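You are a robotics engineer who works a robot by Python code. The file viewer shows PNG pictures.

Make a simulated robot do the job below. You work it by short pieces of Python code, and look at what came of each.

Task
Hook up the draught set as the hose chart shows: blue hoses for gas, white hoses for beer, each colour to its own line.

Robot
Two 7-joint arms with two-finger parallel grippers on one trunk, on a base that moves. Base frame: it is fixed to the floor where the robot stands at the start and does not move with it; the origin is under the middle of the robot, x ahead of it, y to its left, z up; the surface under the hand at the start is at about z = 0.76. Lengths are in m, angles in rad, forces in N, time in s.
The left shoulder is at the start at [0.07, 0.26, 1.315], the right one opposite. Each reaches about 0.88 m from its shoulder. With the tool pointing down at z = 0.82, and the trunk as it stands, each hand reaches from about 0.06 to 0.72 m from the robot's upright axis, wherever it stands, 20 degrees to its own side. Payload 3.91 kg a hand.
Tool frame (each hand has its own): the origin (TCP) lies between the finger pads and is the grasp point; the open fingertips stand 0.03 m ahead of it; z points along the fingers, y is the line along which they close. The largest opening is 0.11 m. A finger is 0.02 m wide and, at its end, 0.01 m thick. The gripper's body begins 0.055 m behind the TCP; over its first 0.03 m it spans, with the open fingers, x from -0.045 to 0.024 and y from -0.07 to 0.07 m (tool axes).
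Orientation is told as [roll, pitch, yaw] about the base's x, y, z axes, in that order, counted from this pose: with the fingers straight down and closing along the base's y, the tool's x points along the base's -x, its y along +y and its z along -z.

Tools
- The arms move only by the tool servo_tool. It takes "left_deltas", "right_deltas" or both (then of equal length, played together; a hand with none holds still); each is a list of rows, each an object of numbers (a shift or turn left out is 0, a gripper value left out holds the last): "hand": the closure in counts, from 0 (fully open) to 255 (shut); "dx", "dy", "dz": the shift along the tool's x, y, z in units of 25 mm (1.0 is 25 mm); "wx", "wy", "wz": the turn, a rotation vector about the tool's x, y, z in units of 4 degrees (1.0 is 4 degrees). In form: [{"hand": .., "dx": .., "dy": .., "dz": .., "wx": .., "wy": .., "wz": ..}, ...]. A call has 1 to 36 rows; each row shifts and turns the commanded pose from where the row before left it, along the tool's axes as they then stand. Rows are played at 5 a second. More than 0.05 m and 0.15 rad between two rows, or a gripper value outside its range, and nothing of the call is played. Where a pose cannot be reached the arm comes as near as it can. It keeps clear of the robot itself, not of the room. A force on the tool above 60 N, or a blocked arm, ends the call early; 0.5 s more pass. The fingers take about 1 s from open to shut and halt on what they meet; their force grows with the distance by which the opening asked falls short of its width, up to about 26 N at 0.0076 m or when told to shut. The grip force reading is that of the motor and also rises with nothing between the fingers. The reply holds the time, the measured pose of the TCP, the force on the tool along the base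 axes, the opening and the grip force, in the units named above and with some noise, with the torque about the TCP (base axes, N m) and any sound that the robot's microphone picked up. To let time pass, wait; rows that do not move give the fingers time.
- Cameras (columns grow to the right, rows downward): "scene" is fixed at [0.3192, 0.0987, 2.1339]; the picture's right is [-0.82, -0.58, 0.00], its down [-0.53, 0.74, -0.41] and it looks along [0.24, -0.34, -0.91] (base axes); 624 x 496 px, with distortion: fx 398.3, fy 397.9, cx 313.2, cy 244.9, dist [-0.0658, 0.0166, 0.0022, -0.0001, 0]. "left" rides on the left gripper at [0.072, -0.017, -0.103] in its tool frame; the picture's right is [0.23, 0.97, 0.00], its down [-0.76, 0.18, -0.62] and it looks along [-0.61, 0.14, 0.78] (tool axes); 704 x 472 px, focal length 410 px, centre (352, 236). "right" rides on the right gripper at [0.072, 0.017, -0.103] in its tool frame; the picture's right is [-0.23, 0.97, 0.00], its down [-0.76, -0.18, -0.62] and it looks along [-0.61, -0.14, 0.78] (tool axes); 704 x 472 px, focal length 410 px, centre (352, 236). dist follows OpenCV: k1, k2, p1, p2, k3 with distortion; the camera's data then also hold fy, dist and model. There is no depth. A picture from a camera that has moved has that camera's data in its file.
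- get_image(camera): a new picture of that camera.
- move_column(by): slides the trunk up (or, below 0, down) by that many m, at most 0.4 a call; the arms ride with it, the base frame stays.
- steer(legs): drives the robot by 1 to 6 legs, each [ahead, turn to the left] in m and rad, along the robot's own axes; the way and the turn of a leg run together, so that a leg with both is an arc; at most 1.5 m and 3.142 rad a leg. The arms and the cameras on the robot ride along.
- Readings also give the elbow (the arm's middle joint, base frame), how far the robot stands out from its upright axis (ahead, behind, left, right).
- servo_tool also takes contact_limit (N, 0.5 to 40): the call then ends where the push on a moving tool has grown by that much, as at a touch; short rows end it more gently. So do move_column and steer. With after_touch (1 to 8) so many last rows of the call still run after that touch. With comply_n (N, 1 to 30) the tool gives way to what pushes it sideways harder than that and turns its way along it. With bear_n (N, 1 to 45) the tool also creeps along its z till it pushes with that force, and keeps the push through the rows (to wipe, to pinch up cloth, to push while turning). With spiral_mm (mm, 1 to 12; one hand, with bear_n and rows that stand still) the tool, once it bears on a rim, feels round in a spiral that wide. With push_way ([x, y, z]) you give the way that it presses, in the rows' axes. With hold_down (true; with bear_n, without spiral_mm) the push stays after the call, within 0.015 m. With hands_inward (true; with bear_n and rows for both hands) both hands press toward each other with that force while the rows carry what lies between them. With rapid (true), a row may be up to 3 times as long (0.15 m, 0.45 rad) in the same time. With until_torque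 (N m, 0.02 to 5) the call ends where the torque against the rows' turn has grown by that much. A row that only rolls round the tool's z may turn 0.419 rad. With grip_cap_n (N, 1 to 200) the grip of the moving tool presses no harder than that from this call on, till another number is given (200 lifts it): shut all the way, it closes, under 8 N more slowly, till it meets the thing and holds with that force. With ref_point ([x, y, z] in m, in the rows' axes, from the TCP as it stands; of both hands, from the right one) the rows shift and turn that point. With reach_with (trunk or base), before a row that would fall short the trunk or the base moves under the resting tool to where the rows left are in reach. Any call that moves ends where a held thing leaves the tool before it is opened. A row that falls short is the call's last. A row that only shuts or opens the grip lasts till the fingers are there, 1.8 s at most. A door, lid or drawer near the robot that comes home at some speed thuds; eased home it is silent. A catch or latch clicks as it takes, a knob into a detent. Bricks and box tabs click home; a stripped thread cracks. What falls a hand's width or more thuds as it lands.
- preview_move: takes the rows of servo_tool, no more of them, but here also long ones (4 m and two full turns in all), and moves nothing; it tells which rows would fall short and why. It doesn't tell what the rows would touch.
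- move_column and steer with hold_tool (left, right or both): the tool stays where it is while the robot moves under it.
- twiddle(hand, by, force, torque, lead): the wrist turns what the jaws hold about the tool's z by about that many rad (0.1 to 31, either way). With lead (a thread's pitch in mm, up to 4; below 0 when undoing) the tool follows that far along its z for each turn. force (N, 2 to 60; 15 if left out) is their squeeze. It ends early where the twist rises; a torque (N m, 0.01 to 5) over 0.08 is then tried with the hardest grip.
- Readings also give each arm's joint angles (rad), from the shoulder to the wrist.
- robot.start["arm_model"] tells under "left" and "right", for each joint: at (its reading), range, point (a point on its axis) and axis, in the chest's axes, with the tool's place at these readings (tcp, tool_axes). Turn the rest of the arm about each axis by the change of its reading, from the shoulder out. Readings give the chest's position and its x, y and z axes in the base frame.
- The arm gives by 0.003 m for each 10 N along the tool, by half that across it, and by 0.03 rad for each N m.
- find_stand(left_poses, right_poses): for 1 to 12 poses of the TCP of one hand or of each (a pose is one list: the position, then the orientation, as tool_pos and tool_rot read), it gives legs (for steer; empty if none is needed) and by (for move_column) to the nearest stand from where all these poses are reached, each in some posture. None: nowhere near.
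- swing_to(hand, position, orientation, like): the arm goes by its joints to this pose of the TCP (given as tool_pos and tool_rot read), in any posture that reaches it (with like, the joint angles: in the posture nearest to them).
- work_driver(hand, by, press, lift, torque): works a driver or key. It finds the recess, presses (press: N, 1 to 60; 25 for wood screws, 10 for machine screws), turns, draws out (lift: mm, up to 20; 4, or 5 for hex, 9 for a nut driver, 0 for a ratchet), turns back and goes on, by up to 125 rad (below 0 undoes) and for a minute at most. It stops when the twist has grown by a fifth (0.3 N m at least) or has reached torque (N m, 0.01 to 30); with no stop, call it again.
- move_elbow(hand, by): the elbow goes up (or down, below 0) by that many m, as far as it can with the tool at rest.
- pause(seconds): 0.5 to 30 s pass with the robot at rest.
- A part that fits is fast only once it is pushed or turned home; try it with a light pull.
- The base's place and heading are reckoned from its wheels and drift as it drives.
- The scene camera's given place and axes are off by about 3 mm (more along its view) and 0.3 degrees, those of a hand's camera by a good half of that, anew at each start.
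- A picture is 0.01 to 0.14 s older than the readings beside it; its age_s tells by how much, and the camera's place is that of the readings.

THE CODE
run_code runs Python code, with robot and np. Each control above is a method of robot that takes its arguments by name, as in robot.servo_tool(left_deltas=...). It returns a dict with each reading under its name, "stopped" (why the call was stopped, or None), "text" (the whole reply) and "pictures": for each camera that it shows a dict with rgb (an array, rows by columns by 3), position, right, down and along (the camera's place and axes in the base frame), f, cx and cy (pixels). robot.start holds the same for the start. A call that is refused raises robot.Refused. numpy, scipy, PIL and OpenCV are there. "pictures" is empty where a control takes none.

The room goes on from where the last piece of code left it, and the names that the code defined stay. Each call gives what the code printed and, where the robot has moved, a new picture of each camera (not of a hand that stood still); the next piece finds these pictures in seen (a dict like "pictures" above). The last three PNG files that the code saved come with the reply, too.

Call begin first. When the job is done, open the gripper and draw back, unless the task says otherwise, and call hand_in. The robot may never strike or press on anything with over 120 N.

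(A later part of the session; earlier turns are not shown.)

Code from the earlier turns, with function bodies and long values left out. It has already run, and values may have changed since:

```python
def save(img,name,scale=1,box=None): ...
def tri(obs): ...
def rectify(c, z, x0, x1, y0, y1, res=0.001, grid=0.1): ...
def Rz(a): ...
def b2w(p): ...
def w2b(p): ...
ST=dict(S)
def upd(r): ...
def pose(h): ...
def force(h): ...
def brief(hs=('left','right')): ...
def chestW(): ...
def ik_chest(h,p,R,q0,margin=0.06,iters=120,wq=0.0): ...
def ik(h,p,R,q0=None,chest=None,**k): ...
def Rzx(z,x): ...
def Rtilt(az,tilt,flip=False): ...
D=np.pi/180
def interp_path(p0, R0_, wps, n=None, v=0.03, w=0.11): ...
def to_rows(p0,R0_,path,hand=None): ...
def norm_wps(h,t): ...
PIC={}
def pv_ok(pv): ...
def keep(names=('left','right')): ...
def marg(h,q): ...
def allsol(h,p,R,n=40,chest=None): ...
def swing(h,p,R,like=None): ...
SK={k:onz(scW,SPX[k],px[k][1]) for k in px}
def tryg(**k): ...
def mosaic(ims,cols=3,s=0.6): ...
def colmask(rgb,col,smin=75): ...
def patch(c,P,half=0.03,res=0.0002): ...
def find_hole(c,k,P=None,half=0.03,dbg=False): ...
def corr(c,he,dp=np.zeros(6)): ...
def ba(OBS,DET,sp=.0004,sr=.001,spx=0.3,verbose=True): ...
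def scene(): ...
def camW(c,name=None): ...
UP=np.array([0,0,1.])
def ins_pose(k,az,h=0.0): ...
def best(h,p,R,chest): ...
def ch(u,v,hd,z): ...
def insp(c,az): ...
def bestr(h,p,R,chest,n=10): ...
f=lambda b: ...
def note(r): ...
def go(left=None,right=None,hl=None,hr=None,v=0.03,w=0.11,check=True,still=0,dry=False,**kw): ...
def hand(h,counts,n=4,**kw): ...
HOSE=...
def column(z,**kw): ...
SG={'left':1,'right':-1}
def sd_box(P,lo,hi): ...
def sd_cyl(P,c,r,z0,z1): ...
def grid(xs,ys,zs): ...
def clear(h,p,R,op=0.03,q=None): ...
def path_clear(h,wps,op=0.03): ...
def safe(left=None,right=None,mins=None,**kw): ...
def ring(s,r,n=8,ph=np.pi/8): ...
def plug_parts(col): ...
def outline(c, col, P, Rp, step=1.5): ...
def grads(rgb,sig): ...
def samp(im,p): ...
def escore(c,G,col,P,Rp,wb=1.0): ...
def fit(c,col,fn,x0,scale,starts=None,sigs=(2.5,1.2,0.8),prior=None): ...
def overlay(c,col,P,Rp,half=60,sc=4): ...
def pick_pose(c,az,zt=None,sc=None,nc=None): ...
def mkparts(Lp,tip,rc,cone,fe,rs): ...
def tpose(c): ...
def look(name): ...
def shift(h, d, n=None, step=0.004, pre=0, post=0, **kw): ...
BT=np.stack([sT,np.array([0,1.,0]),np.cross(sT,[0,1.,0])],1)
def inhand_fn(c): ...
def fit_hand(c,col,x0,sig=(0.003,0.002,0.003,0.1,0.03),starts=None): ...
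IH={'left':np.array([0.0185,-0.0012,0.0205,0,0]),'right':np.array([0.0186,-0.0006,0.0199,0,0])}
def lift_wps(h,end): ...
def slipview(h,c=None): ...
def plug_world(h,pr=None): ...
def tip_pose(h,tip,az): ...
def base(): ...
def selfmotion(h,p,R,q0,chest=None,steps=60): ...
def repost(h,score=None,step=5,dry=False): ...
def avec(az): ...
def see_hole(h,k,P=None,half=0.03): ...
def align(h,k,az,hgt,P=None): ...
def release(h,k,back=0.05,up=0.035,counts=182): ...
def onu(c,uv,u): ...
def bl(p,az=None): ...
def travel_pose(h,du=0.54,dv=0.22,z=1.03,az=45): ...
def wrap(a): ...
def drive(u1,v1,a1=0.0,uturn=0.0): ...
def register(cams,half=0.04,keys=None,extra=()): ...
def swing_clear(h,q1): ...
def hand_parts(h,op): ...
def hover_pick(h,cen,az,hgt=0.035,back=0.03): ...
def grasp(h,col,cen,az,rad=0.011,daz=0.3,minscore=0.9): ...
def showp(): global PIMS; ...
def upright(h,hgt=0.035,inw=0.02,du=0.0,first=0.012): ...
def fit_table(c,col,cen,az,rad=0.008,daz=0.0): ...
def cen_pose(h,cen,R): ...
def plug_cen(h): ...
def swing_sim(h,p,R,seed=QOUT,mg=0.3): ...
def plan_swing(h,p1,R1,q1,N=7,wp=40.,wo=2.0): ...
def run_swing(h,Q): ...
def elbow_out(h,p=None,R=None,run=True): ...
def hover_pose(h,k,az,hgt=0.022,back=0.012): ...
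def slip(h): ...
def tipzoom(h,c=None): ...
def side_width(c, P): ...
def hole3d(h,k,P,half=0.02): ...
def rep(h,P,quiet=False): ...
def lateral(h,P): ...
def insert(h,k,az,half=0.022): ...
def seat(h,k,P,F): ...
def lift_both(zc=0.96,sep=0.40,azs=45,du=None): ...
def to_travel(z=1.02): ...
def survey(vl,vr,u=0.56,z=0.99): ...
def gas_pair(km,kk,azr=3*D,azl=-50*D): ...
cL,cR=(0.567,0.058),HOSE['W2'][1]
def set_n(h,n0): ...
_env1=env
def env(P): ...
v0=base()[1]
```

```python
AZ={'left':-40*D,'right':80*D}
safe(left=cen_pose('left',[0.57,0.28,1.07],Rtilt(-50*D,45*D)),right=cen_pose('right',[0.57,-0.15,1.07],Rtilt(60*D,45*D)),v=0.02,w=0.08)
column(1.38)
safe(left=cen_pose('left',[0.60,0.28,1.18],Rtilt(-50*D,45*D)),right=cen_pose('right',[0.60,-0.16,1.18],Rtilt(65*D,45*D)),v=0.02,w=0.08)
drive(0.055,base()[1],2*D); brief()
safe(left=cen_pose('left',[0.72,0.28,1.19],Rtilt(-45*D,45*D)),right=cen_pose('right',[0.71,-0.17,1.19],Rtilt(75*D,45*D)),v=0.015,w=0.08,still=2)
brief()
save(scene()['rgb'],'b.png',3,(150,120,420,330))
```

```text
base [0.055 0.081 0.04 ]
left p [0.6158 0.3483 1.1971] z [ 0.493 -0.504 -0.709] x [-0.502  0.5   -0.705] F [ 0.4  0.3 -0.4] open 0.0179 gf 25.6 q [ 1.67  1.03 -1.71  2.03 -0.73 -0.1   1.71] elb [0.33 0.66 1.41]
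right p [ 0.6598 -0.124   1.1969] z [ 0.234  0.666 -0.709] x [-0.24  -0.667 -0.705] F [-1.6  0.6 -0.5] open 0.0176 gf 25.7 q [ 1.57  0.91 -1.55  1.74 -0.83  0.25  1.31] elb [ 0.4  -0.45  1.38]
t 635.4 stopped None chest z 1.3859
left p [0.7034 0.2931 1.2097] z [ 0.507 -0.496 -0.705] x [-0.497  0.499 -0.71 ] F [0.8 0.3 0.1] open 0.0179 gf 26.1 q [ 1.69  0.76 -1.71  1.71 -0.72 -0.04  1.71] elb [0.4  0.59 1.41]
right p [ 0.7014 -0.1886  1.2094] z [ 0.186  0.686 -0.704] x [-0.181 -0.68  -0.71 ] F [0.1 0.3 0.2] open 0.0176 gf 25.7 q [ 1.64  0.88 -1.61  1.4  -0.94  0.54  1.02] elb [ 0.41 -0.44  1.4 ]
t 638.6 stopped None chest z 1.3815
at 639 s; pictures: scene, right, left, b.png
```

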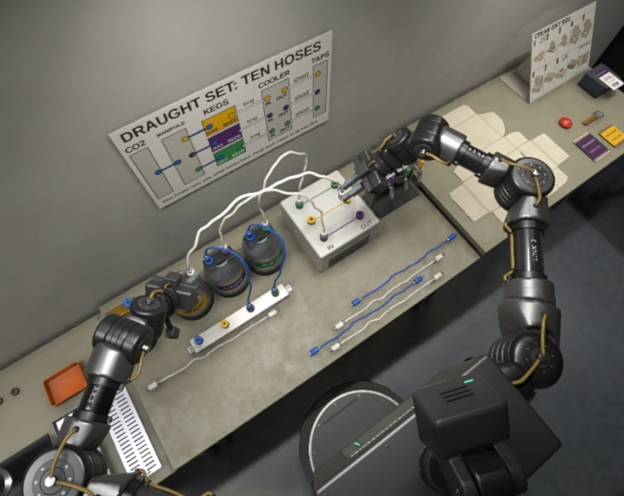

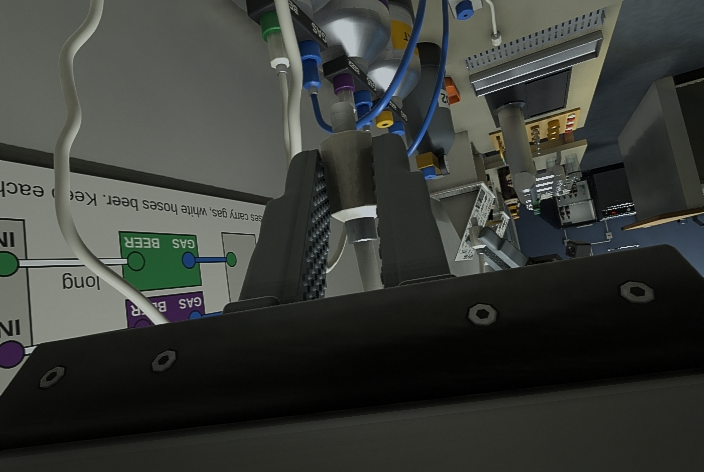

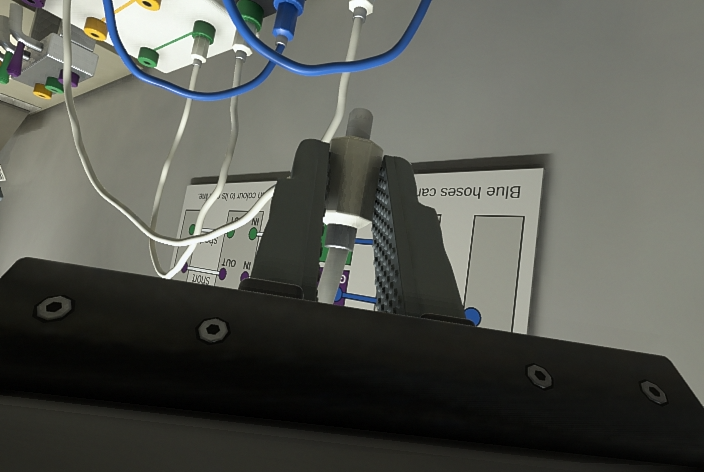

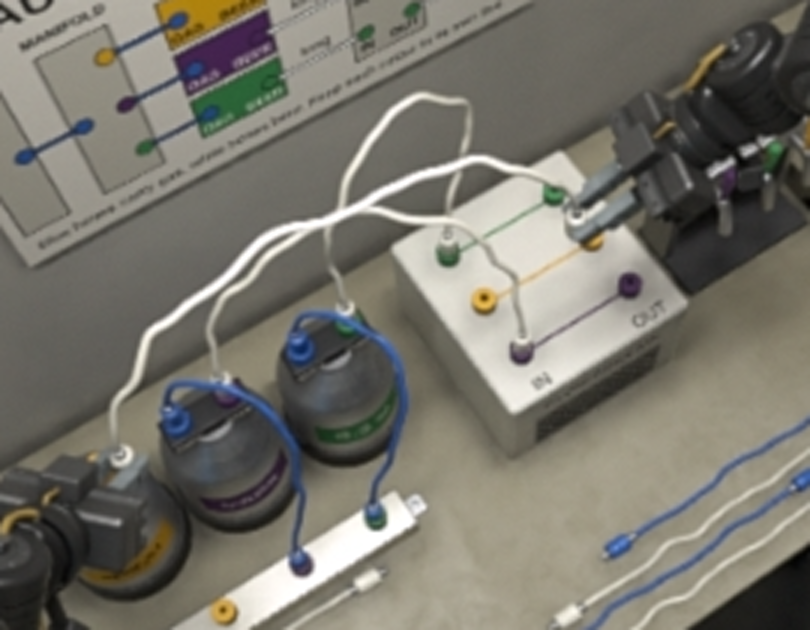

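```python
safe(left=cen_pose('left',[0.815,0.305,1.18],Rtilt(AZ['left'],45*D)),right=cen_pose('right',[0.795,-0.15,1.17],Rtilt(AZ['right'],45*D)),v=0.015,w=0.08)
column(ST['chest position'][2]-0.08,contact_limit=6.0)
safe(left=hover_pose('left','kYb',AZ['left']),right=hover_pose('right','iY',AZ['right']),v=0.012,still=3,contact_limit=6.0)
slip('left'); slip('right'); showp(); brief()
save(scene()['rgb'],'b.png',3,(150,120,420,330))
```

```text
left p [0.8038 0.3437 1.0509] z [ 0.543 -0.454 -0.706] x [-0.54   0.454 -0.708] F [ 0.8 -0.4 -0.6] open 0.0179 gf 25.6 q [ 1.53  0.6  -1.76  1.16 -0.58  0.15  1.49] elb [0.44 0.54 1.28]
right p [ 0.7914 -0.1576  1.0046] z [ 0.123  0.693 -0.71 ] x [-0.12  -0.7   -0.704] F [ 0.5 -0.2 -1. ] open 0.0176 gf 25.6 q [ 1.48  0.39 -1.94  0.54 -0.75  0.97  0.75] elb [ 0.5  -0.28  1.26]
t 651.8 stopped None chest z 1.3025
at 652 s; pictures: scene, right, left, a.png, b.png
```

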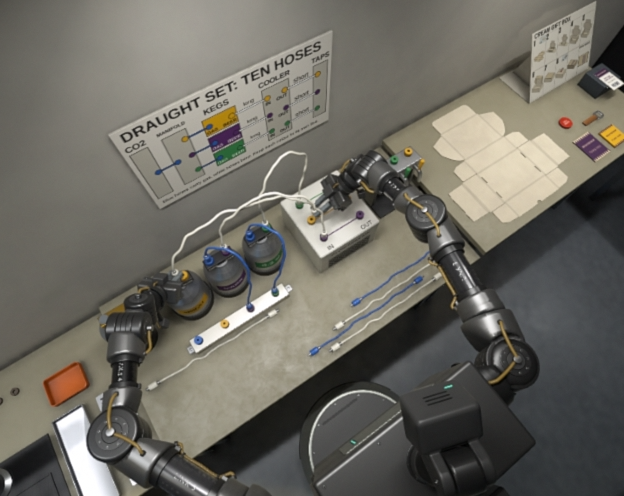

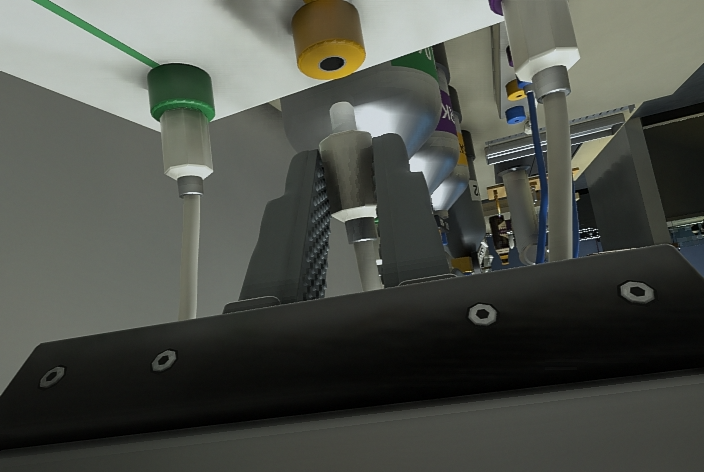

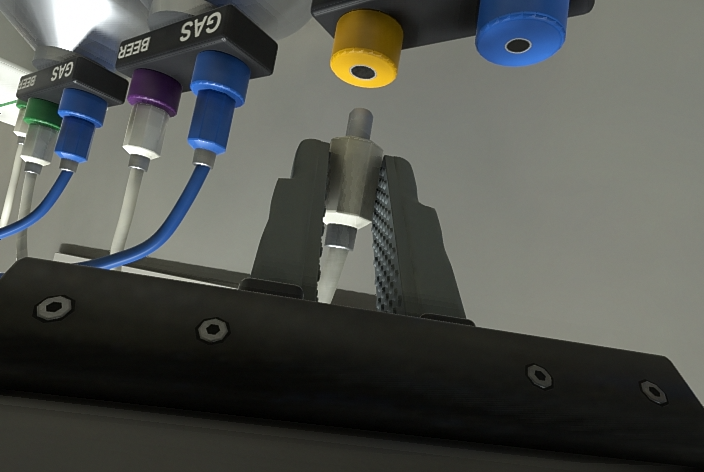

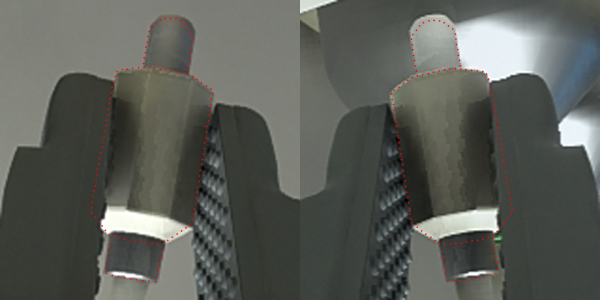

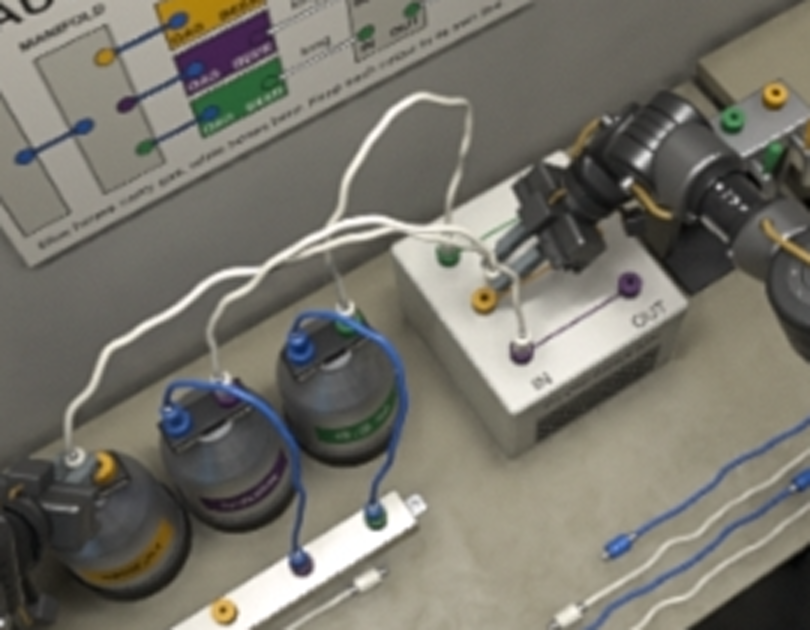

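```python
column(1.26,hold_tool='both')
try:
    ok,P=insert('right','iY',AZ['right'])
    if ok:
        release('right','iY',back=0.06,up=0.04)
        ok,P=insert('left','kYb',AZ['left'])
        if ok: release('left','kYb',back=0.06,up=0.04)
finally: showp()
```

```text
iY size [ 1.5 -1.  -1. ] z [ 2.1  1.1 -2.2] q 0.99 off 0.04 tip-hole [ -4.  -11.5  24.1]
iY size [ 1.1 -1.  -1.3] z [ 1.6  0.6 -2.2] q 0.99 off 0.34 tip-hole [ 0.2 -0.2  7.7]
  >> stopped in row 8 (right hand): the force on the tool changed by as much as was asked; the commanded pose now lies on the row's line, as far along as the tool got
   d [ 1.  -0.5 -1.3] F [-2.  -1.8 -0.8]
   d [ 0.4 -0.9 -2.2] F [-0.6 -3.   2.3]
   d [ 1.  -1.  -5.7] F [-0.2 -2.8  2.5]
   socket-tip [0.1 0.7 0. ] r 13.97 q 0.99
  >> heard: snap
   push (mm,N) [(-6.3, 6.4), (-7.4, 8.4), (-8.0, 12.8), (-11.6, 8.9)]
   pull [(-11.8, 3.3), (-13.4, 0.2), (-11.0, -6.6)] HOLDS iY
kYb size [ 3.6 -2.7 -3.7] z [-0.3 -0.1 -1.2] q 0.95 off 0.05 tip-hole [-12.1   9.7  24.3]
kYb size [ 1.5 -2.1 -1.7] z [ 0.6 -1.5 -1.2] q 0.97 off -0.02 tip-hole [0.1 0.2 8. ]
  >> stopped in row 7 (left hand): the force on the tool changed by as much as was asked; the commanded pose now lies on the row's line, as far along as the tool got
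   d [-0.1 -0.9 -0.2] F [-0.2  0.4 -0.8]
   d [-0.4 -0.7 -2.7] F [-1.8  1.2  2.3]
   d [-0.1 -0.6 -3. ] F [-2.1  1.6  4. ]
   d [-1.4 -0.6 -5.9] F [-0.3  0.4  4.5]
   socket-tip [ 0.8 -0.1  0. ] r 13.97 q 0.99
  >> heard: snap
   push (mm,N) [(-7.1, 6.5), (-8.5, 9.1), (-8.2, 11.1), (-7.7, 12.3), (-12.5, 10.1)]
   pull [(-11.9, 6.1), (-13.2, 0.5), (-12.6, -3.6)] HOLDS kYb
at 701 s; pictures: scene, right, left
```

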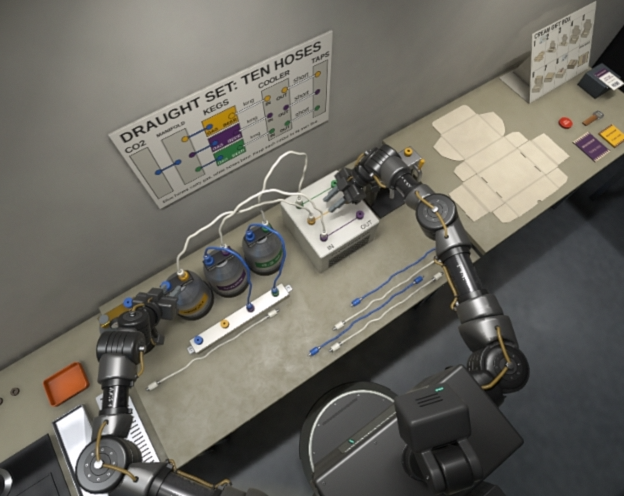

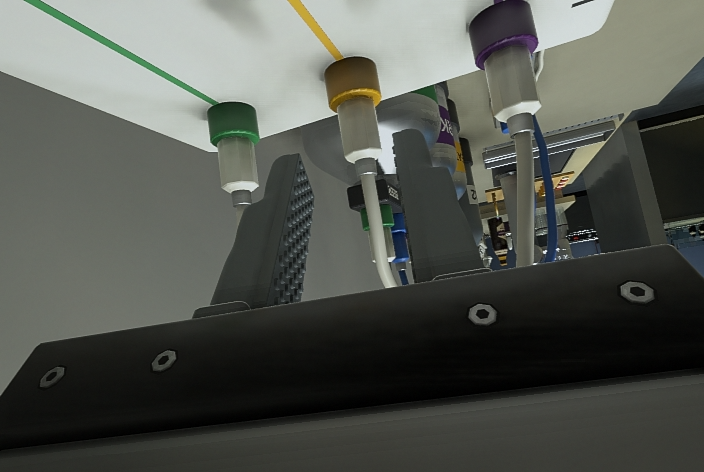

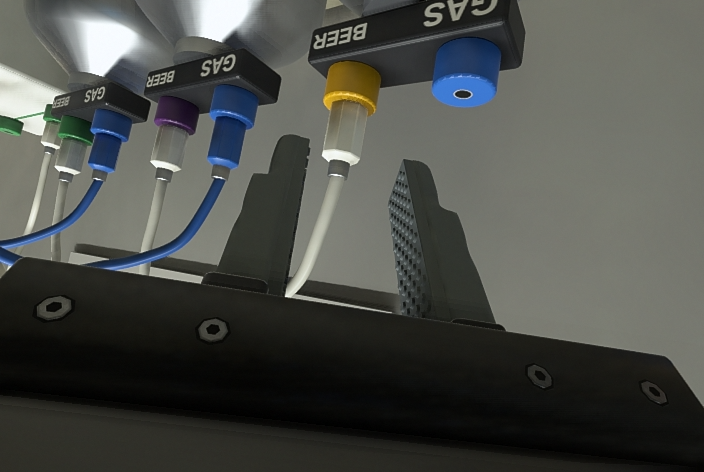

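```python
safe(left=[([0.69,0.42,1.08],Rtilt(-40*D,45*D)),([0.60,0.46,1.04],Rtilt(-45*D,45*D))],right=[([0.76,-0.28,1.06],Rtilt(70*D,45*D)),([0.58,-0.28,1.05],Rtilt(50*D,45*D))],mins=dict(cam=0.004))
column(1.29)
cL=(0.634,0.597)
try:
    safe(left=([0.57,0.56,0.96],Rtilt(-70*D,15*D)))
    hover_pick('left',cL,90*D); brief(('left',))
    grasp('left','W',cL,90*D); set_n('left',0.5*(IH['left'][2]+0.0201))
finally: showp()
brief()
```

```text
left p [0.634  0.5796 0.8246] z [ 0.004  0.709 -0.705] x [0.002 0.705 0.709] F [ 0.9 -0.5  0. ] open 0.0316 gf 0.1 q [ 1.3   0.3  -2.27  0.74 -1.27 -0.31  0.64] elb [0.47 0.44 1.17]
t 710.2 stopped None chest z 1.2844
left plug [0.635  0.5931] 89.9 score 1.39
left plug [0.6342 0.595 ] 89.8 score 1.35
  >> stopped in row 7 (left hand): the force on the tool changed by as much as was asked; the commanded pose now lies on the row's line, as far along as the tool got
touch dz mm -2.2 True
in hand [ 0.0198 -0.0011  0.0199] [ 0.0198 -0.0011  0.02  ] [ 1.     -0.0063 -0.006 ] opening 0.018 score 1.09
left p [0.6359 0.5757 0.7894] z [ 0.001  0.703 -0.711] x [-0.003  0.711  0.703] F [-0.4 -0.9 -0.1] open 0.018 gf 25.5 q [ 1.19  0.23 -2.23  0.52 -1.21 -0.3   0.52] elb [0.45 0.42 1.13]
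right p [ 0.5789 -0.2796  1.08  ] z [ 0.457  0.542 -0.705] x [-0.453 -0.541 -0.709] F [ 0.3 -0.6  0.4] open 0.032 gf 0.0 q [ 1.52  1.38 -1.57  2.02 -0.76  0.12  1.41] elb [ 0.25 -0.54  1.28]
t 716.7 stopped None chest z 1.2832
at 717 s; pictures: scene, right, left, a.png
```

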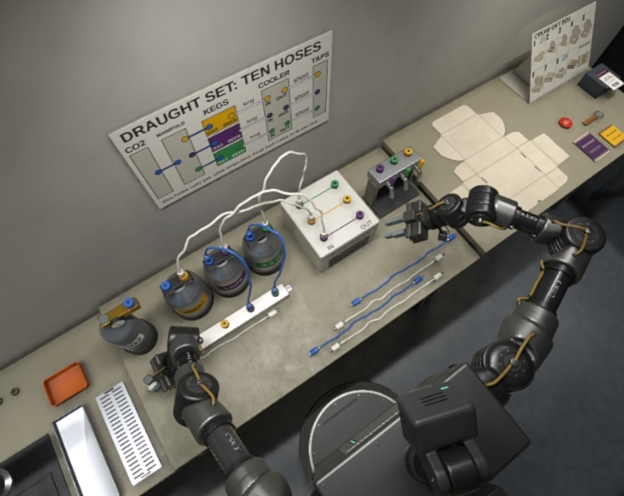

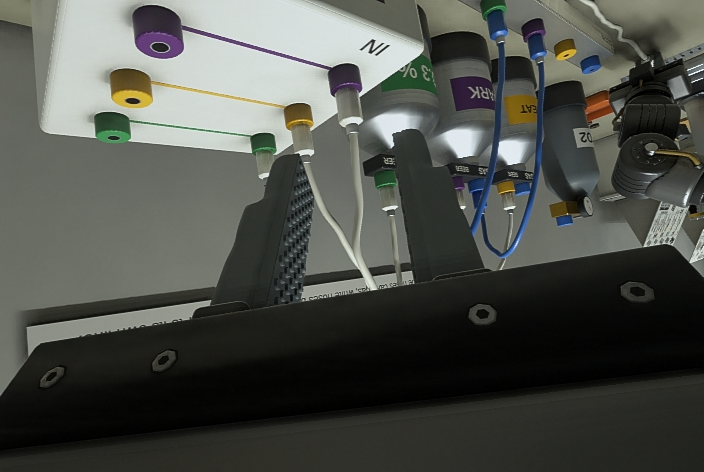

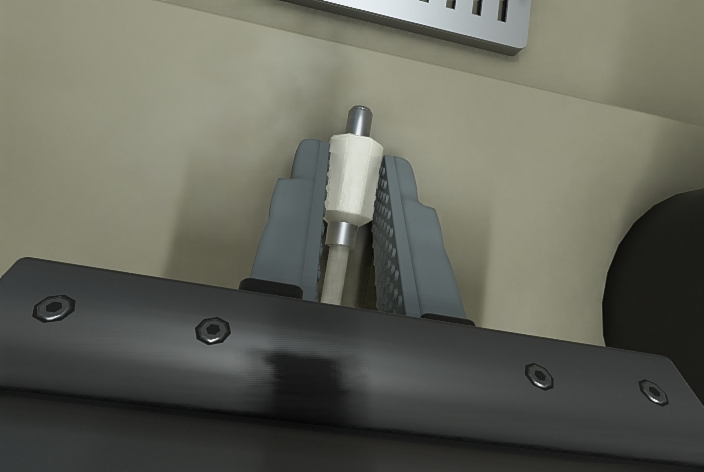

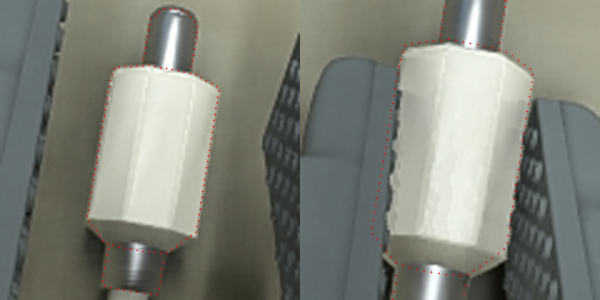

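```python
upright('left',du=-0.03)
safe(left=cen_pose('left',[0.53,0.55,0.92],Rtilt(80*D,0,True)),v=0.015)
safe(left=cen_pose('left',[0.52,0.48,1.03],Rtilt(80*D,0,True)),right=([0.52,-0.2,0.98],Rtilt(75*D,35*D)),v=0.015,still=5)
brief()
save(scene()['rgb'],'b.png',3,(130,230,400,440))
```

```text
left p [0.5205 0.4811 1.0582] z [-0.001 -0.002 -1.   ] x [ 0.177  0.984 -0.002] F [-0.7  0.2  0.5] open 0.018 gf 26.1 q [ 2.03  0.9  -2.13  1.94 -1.29  0.19  0.78] elb [0.35 0.63 1.38]
right p [ 0.5222 -0.2006  0.9811] z [ 0.144  0.554 -0.82 ] x [-0.213 -0.792 -0.572] F [ 0.4  0.4 -0.5] open 0.032 gf 0.2 q [ 1.4   1.18 -1.66  2.06 -0.82  0.08  1.14] elb [ 0.32 -0.51  1.25]
t 726.2 stopped None chest z 1.2836
at 726 s; pictures: scene, right, left, b.png
```

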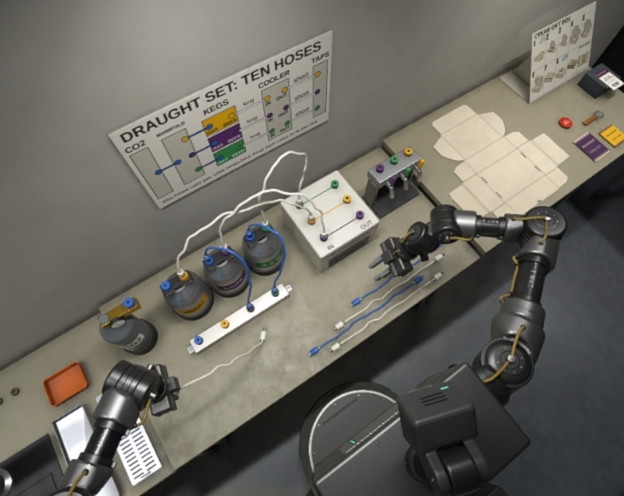

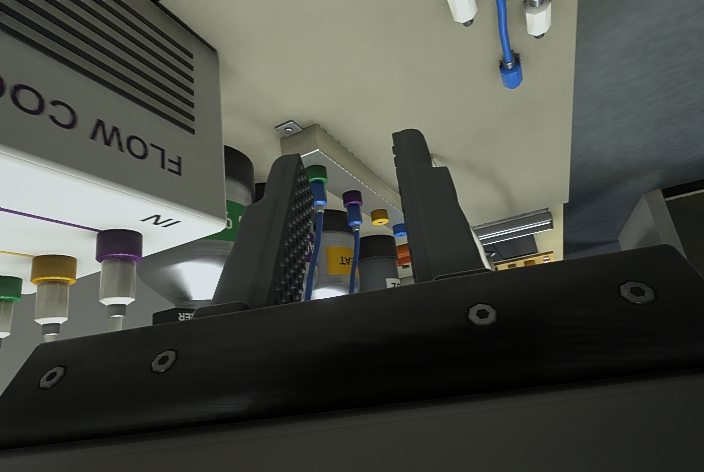

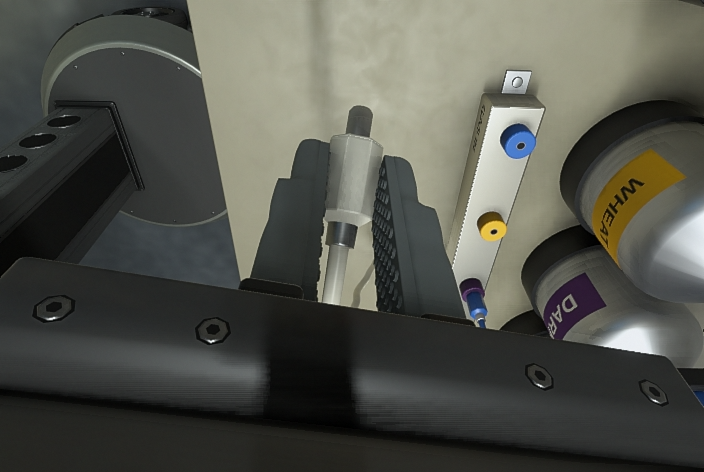

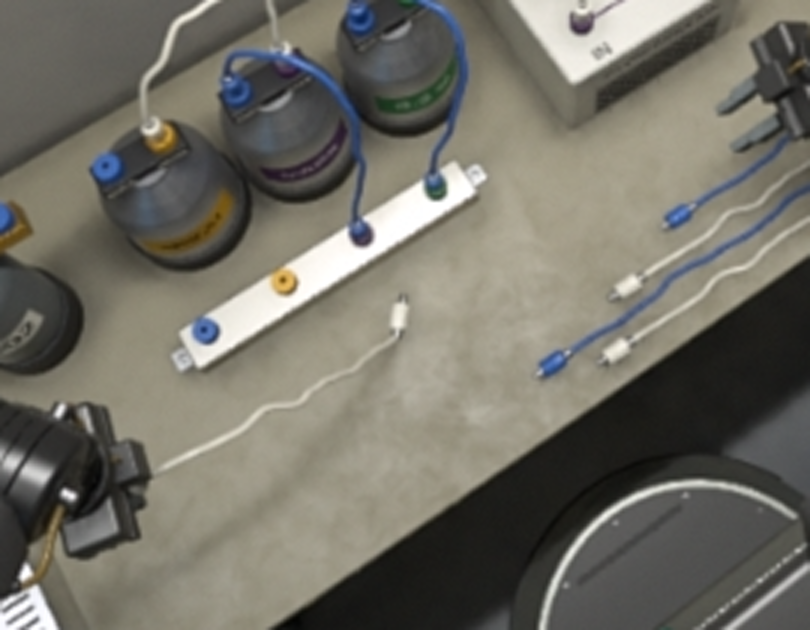

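```python
safe(right=([0.52,-0.33,0.98],Rtilt(60*D,35*D)))
safe(left=cen_pose('left',[0.53,0.42,1.06],Rtilt(-90*D,25*D)),v=0.015)
column(1.40)
upd(robot.pause(seconds=2.0)); brief()
safe(right=([0.47,-0.22,0.93],Rtilt(80*D,55*D)),still=3)
save(scene()['rgb'],'b.png',3,(130,230,400,440))
```

```text
left p [0.5308 0.432  1.2019] z [-0.001 -0.421 -0.907] x [ 0.004  0.907 -0.421] F [ 0.2  0.1 -0.3] open 0.0177 gf 26.2 q [ 1.97  1.02 -2.    1.88 -1.09  0.46  0.88] elb [0.31 0.66 1.47]
right p [ 0.5184 -0.3305  1.0946] z [ 0.287  0.497 -0.819] x [-0.409 -0.71  -0.574] F [ 0.3  0.1 -0.2] open 0.032 gf 0.1 q [ 1.37  1.43 -1.66  1.95 -0.77  0.17  1.06] elb [ 0.23 -0.55  1.38]
t 734.1 stopped None chest z 1.3998
at 737 s; pictures: scene, right, left, b.png
```

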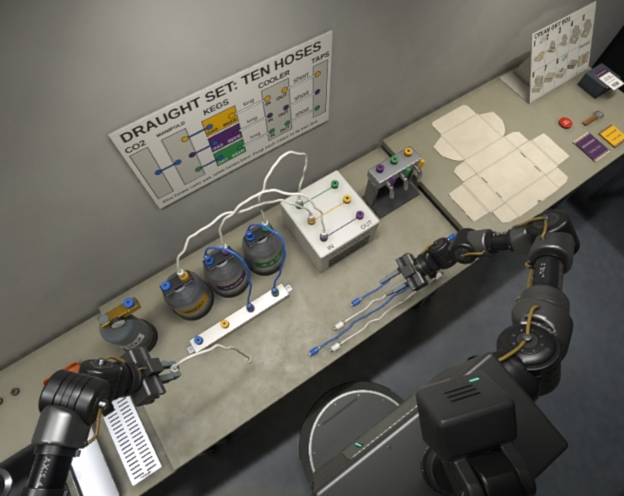

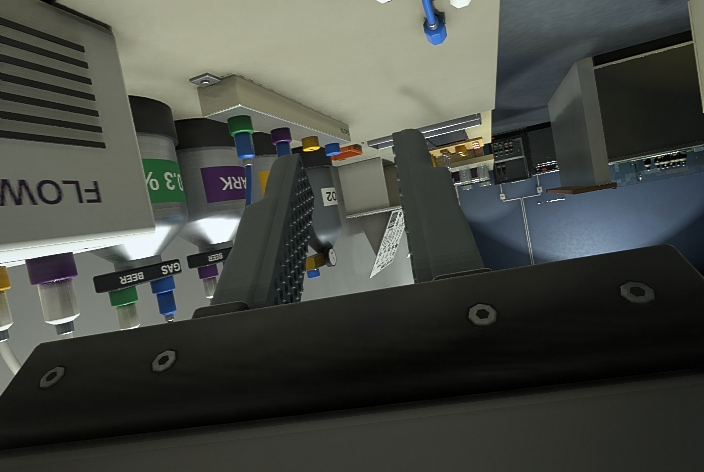

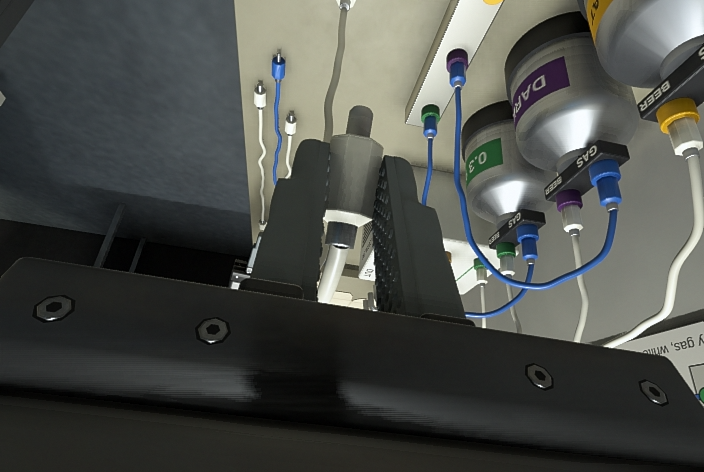

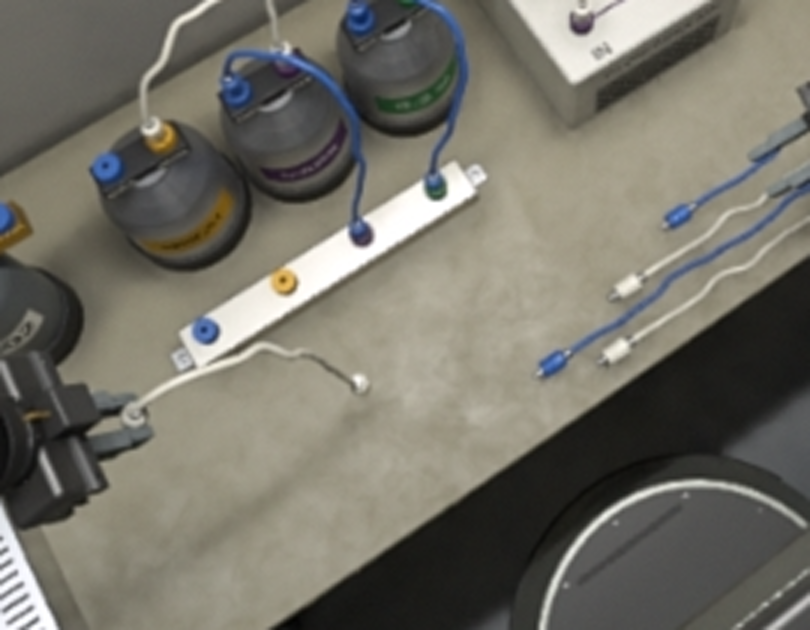

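```python
print(tri([(scene(),(250,358)),(look('left'),(345,-3))]))
safe(right=([0.50,-0.46,0.98],Rtilt(60*D,40*D)))
safe(left=[cen_pose('left',[0.56,0.2,1.17],Rtilt(-90*D,25*D)),cen_pose('left',[0.58,-0.06,1.16],Rtilt(-90*D,25*D))],v=0.012,still=10)
brief()
save(scene()['rgb'],'b.png',3,(230,180,500,390))
```

```text
(array([0.5219, 0.2749, 0.8566]), [array([0.1, 0.6]), array([1.6, 1.1])])
left p [ 0.58   -0.0494  1.1863] z [-0.001 -0.421 -0.907] x [ 0.004  0.907 -0.421] F [-0.4 -1.2 -0.7] open 0.0177 gf 26.3 q [ 1.76 -0.11 -1.79  1.35 -0.93  0.27  1.54] elb [0.49 0.28 1.47]
right p [ 0.5007 -0.4621  0.9804] z [ 0.323  0.559 -0.764] x [-0.381 -0.662 -0.646] F [-0.6 -0.2  0.2] open 0.032 gf 0.1 q [ 1.05  1.39 -1.78  1.4  -0.4   0.59  0.72] elb [ 0.23 -0.54  1.35]
t 753.7 stopped None chest z 1.4018
at 754 s; pictures: scene, right, left, b.png
```

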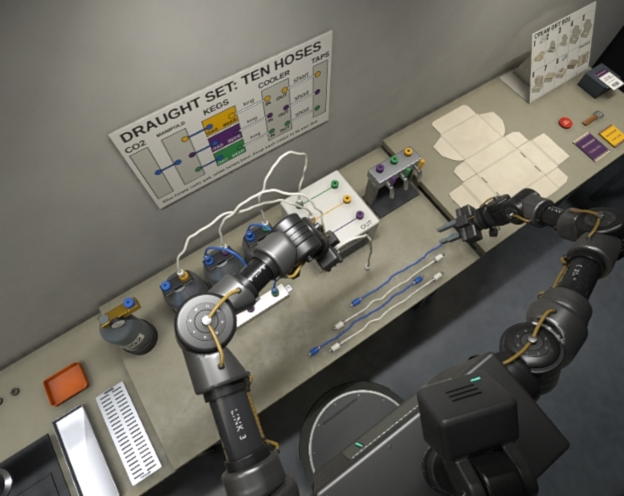

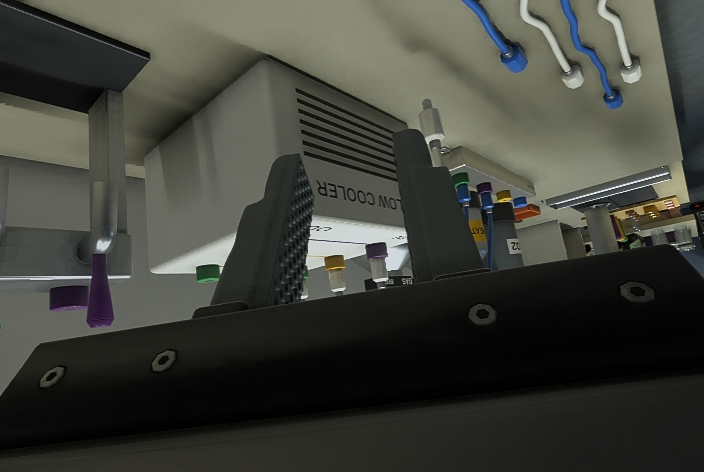

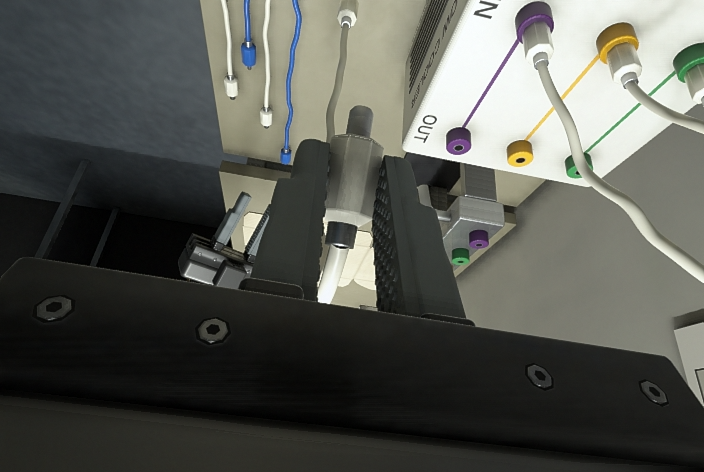

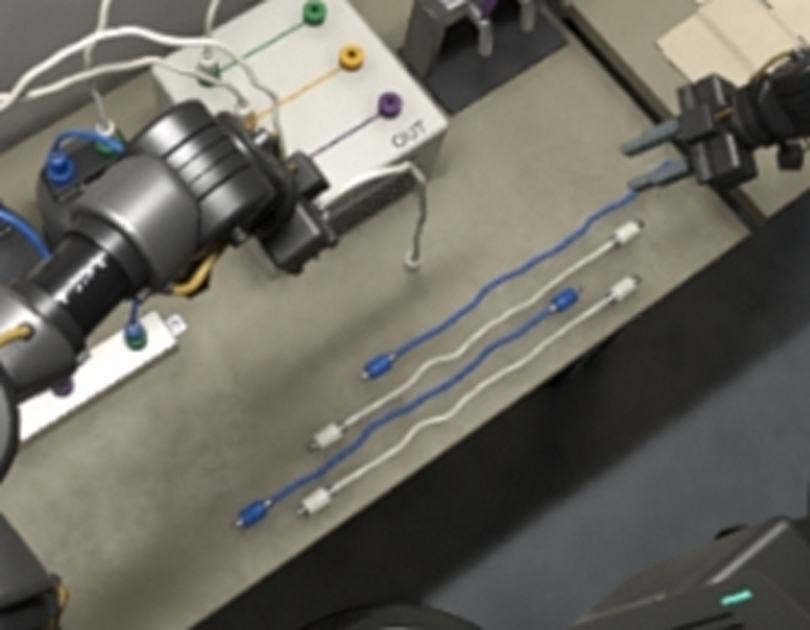

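```python
print(tri([(scene(),(367.5,267.5)),(look('right'),(431,121)),(look('left'),(347,12))]))
column(1.35)
Wp=[cen_pose('left',[0.578,0.03,1.06],Rtilt(-90*D,20*D)),cen_pose('left',[0.57,0.14,0.98],Rtilt(-90*D,10*D)),cen_pose('left',[0.56,0.21,0.89],Rtilt(-90*D,0)),cen_pose('left',[0.555,0.255,0.82],Rtilt(-90*D,0))]
safe(left=Wp,v=0.012,still=3)
safe(right=([0.52,-0.27,0.90],Rtilt(70*D,5*D)),still=2)
brief()
save(rectify(scene(),0.77,0.35,0.75,-0.5,0.5,0.001),'b.png')
```

```text
(array([ 0.5766, -0.2202,  0.84  ]), [array([ 0.4, -0.1]), array([-0.2,  0.7]), array([ 0.3, -1.5])])
left p [0.5554 0.2559 0.8477] z [-0.002 -0.002 -1.   ] x [-0.003  1.    -0.002] F [-0.5  0.1  0. ] open 0.0177 gf 25.8 q [ 1.38  0.25 -2.17  1.44 -0.91 -0.1   1.18] elb [0.48 0.42 1.26]
right p [ 0.5193 -0.27    0.9007] z [ 0.03   0.075 -0.997] x [-0.345 -0.935 -0.081] F [ 0.3  0.3 -0.2] open 0.032 gf 0.0 q [ 1.31  0.93 -1.87  1.79 -1.02 -0.23  1.19] elb [ 0.39 -0.46  1.27]
t 766.6 stopped None chest z 1.347
at 767 s; pictures: scene, right, left, b.png
```

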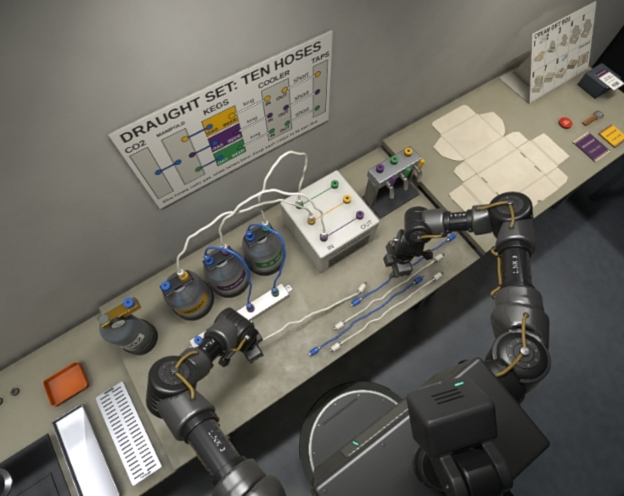

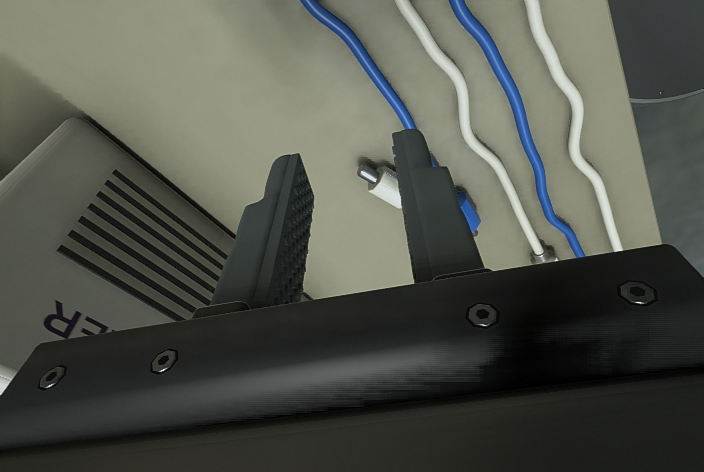

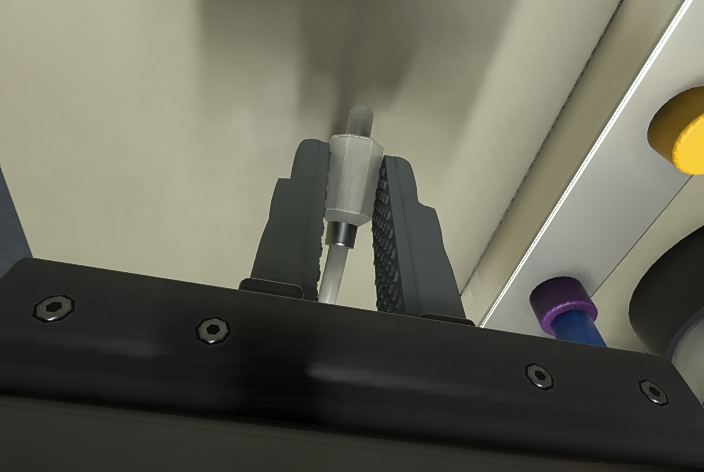

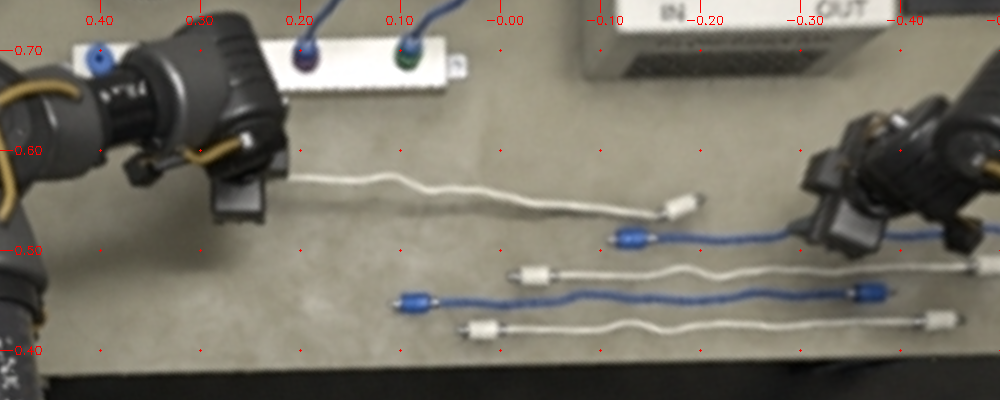

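```python
column(1.32,hold_tool='both')
cR=(0.543,-0.181)
hover_pick('right',cR,-66*D); brief(('right',))
c=look('right'); x,s,im=fit_table(c,'W',cR,-66*D,0.011,0.3); print(x[:2],x[2]/D,s); XR=x
save(im,'a.png')
```

```text
right p [ 0.5353 -0.1617  0.8234] z [ 0.286 -0.648 -0.706] x [ 0.287 -0.645  0.708] F [ 0.4  0.5 -0.6] open 0.032 gf 0.0 q [ 1.31 -0.06 -2.49  1.45 -1.44 -0.4   1.4 ] elb [ 0.49 -0.13  1.2 ]
t 771.7 stopped None chest z 1.3212
[ 0.5436 -0.1795] -68.36203585587383 1.439311967275377
at 772 s; pictures: scene, right, a.png
```

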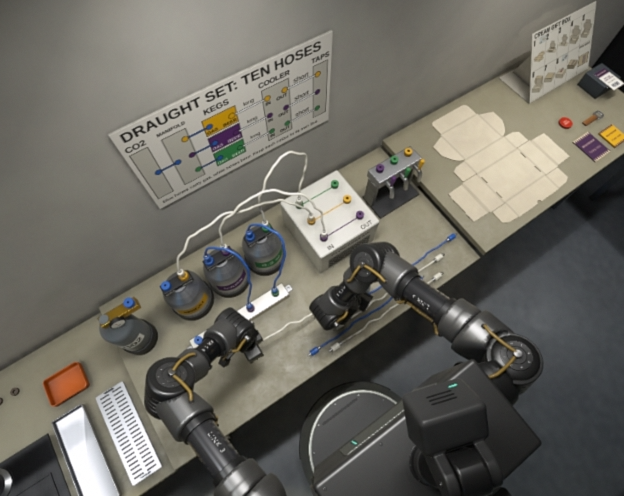

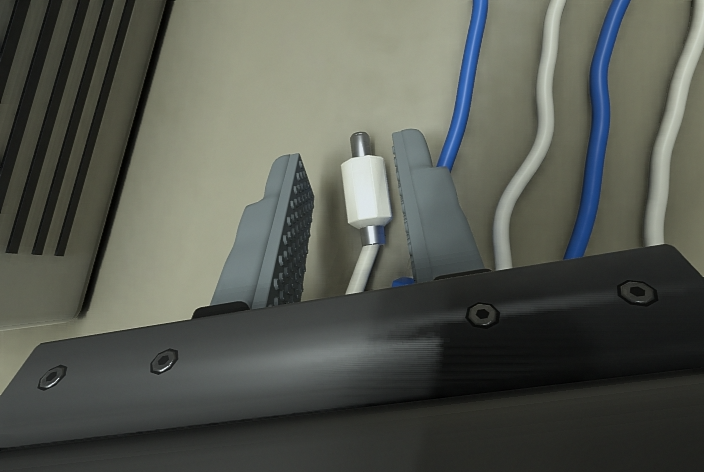

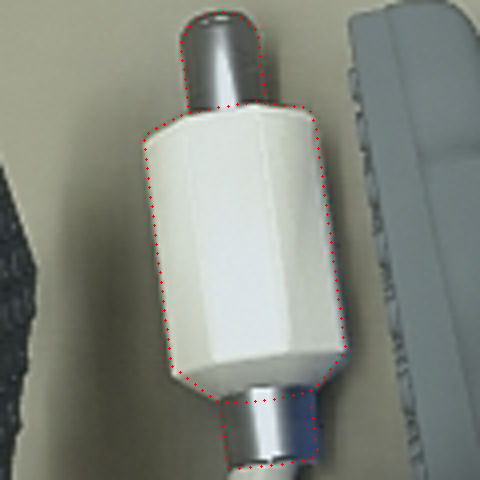

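```python
try:
    grasp('right','W',XR[:2],XR[2],rad=0.003,daz=0); set_n('right',0.5*(IH['right'][2]+0.0201))
finally: showp()
upright('right')
lift_both(0.96,0.28,du=0.56)
safe(left=cen_pose('left',bl([0.53,0.14,1.0]),Rtilt(base()[2]-40*D,45*D)),right=cen_pose('right',bl([0.53,-0.14,1.0]),Rtilt(base()[2]+40*D,45*D)),v=0.02)
drive(0.0,-0.255,-5*D); brief()
```

```text
right plug [ 0.5436 -0.1796] -68.4 score 1.44
right plug [ 0.5434 -0.1791] -67.8 score 1.32
  >> stopped in row 8 (right hand): the force on the tool changed by as much as was asked; the commanded pose now lies on the row's line, as far along as the tool got
touch dz mm -0.9 True
in hand [ 0.0183 -0.0007  0.0196] [ 0.0183 -0.0007  0.0198] [ 0.9999  0.0105 -0.0042] opening 0.0177 score 1.09
{'left': array([ 1.43,  0.27, -2.15,  1.51, -0.95, -0.1 ,  1.22]), 'right': array([ 1.38,  0.53, -2.13,  1.66, -0.93, -0.21,  0.76])}
base [ 0.006 -0.253 -0.101]
left p [ 0.5321 -0.1461  1.021 ] z [ 0.495 -0.508 -0.705] x [-0.492  0.505 -0.709] F [-0.3 -0.  -0.8] open 0.0177 gf 26.0 q [ 1.39  0.83 -1.82  2.17 -0.51 -0.65  1.79] elb [0.4  0.23 1.27]
right p [ 0.5001 -0.4528  1.0192] z [ 0.583  0.405 -0.705] x [-0.58 -0.4  -0.71] F [ 0.3 -0.4 -0.4] open 0.0177 gf 26.1 q [ 1.36  0.81 -1.76  2.17 -0.55 -0.67  1.8 ] elb [ 0.3  -0.8   1.26]
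t 798.7 stopped None chest z 1.3252
at 799 s; pictures: scene, right, left, a.png
```

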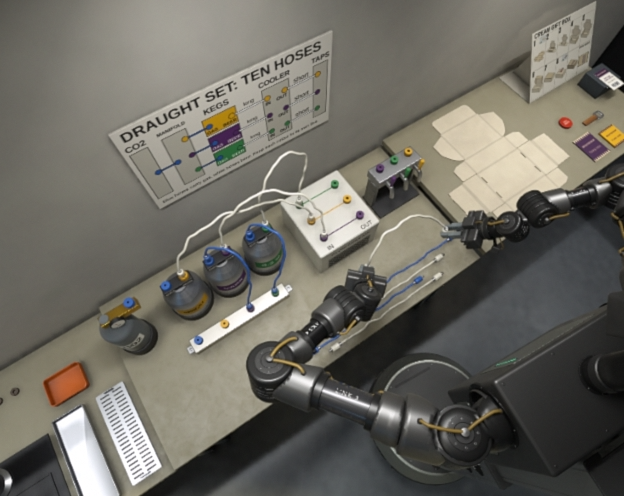

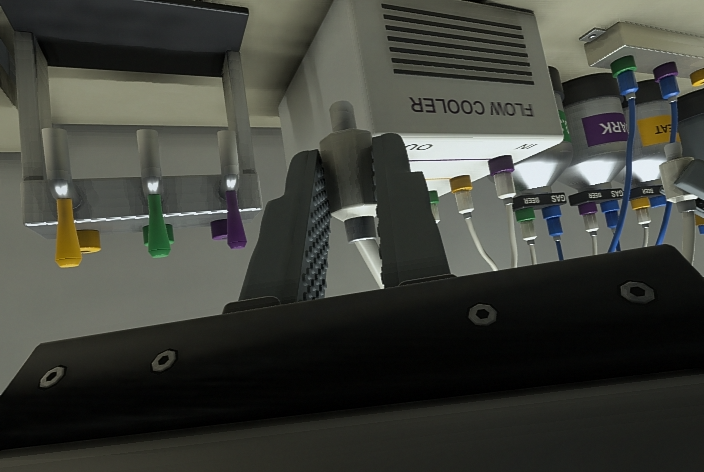

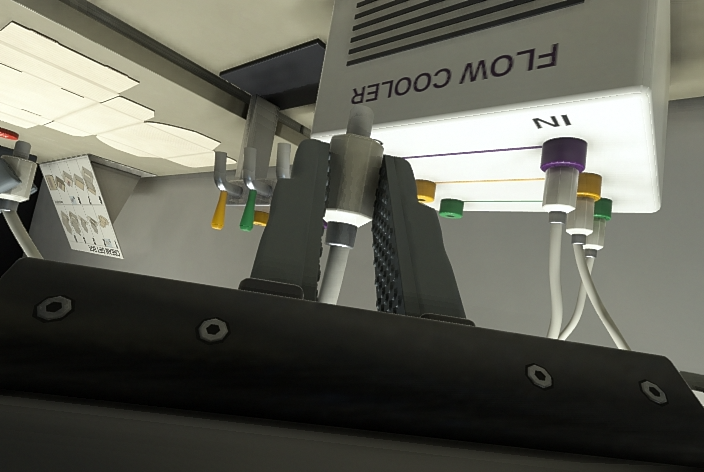

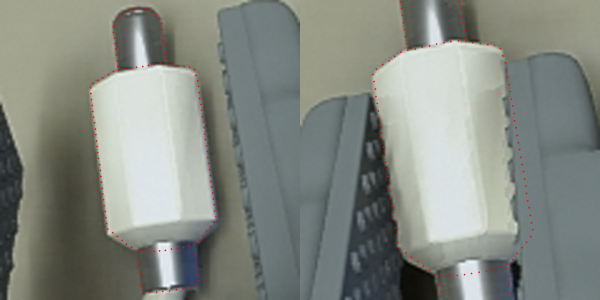

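```python
safe(left=cen_pose('left',[0.61,-0.24,1.05],Rtilt(-15*D,28*D)),right=cen_pose('right',[0.63,-0.48,1.09],Rtilt(10*D,28*D)),v=0.02,w=0.08,still=2)
register([look('left'),look('right')])
safe(left=cen_pose('left',[0.60,-0.26,1.06],Rtilt(-15*D,45*D)),right=cen_pose('right',[0.60,-0.49,1.07],Rtilt(10*D,45*D)),v=0.02,w=0.08) if False else None
drive(0.065,base()[1],-7*D); column(1.28,hold_tool='both')
def tap_hover(ko,kt,azl=-10*D,azr=5*D):
    o=SK[ko];t=SK[kt]
    safe(left=[cen_pose('left',o+[-0.06,0.0,0.11],Rtilt(azl,45*D)),hover_pose('left',ko,azl)],
         right=[cen_pose('right',t+[-0.05,0.0,0.11],Rtilt(azr,45*D)),hover_pose('right',kt,azr,back=0.008)],v=0.018,w=0.08,still=3)
    slip('left'); slip('right')
AZ={'left':-10*D,'right':5*D}
try: tap_hover('oG','tG')
finally: showp()
brief()
```

```text
register ['oP', 'oY', 'oG', 'tY'] shift mm [-8.8 -0.7] turn deg 0.07 resid [[0.1, -0.4], [0.2, -0.1], [0.3, 0.1], [-0.3, 0.5]]
base [-0.002 -0.254 -0.1  ]
base [ 0.068 -0.266 -0.12 ]
left p [ 0.8455 -0.2693  1.0052] z [ 0.696 -0.12  -0.707] x [-0.697  0.122 -0.707] F [-0.5  0.2  0.2] open 0.0177 gf 25.6 q [ 1.56  0.12 -1.91  1.05 -0.76 -0.45  2.4 ] elb [ 0.55 -0.04  1.27]
right p [ 0.8022 -0.5026  1.0352] z [ 0.704  0.062 -0.708] x [-0.705 -0.062 -0.706] F [ 0.6 -0.6 -0.4] open 0.0177 gf 26.2 q [ 1.57  0.37 -1.78  1.27 -0.74 -0.43  2.14] elb [ 0.45 -0.68  1.28]
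t 808.9 stopped None chest z 1.2846
at 809 s; pictures: scene, right, left, a.png
```

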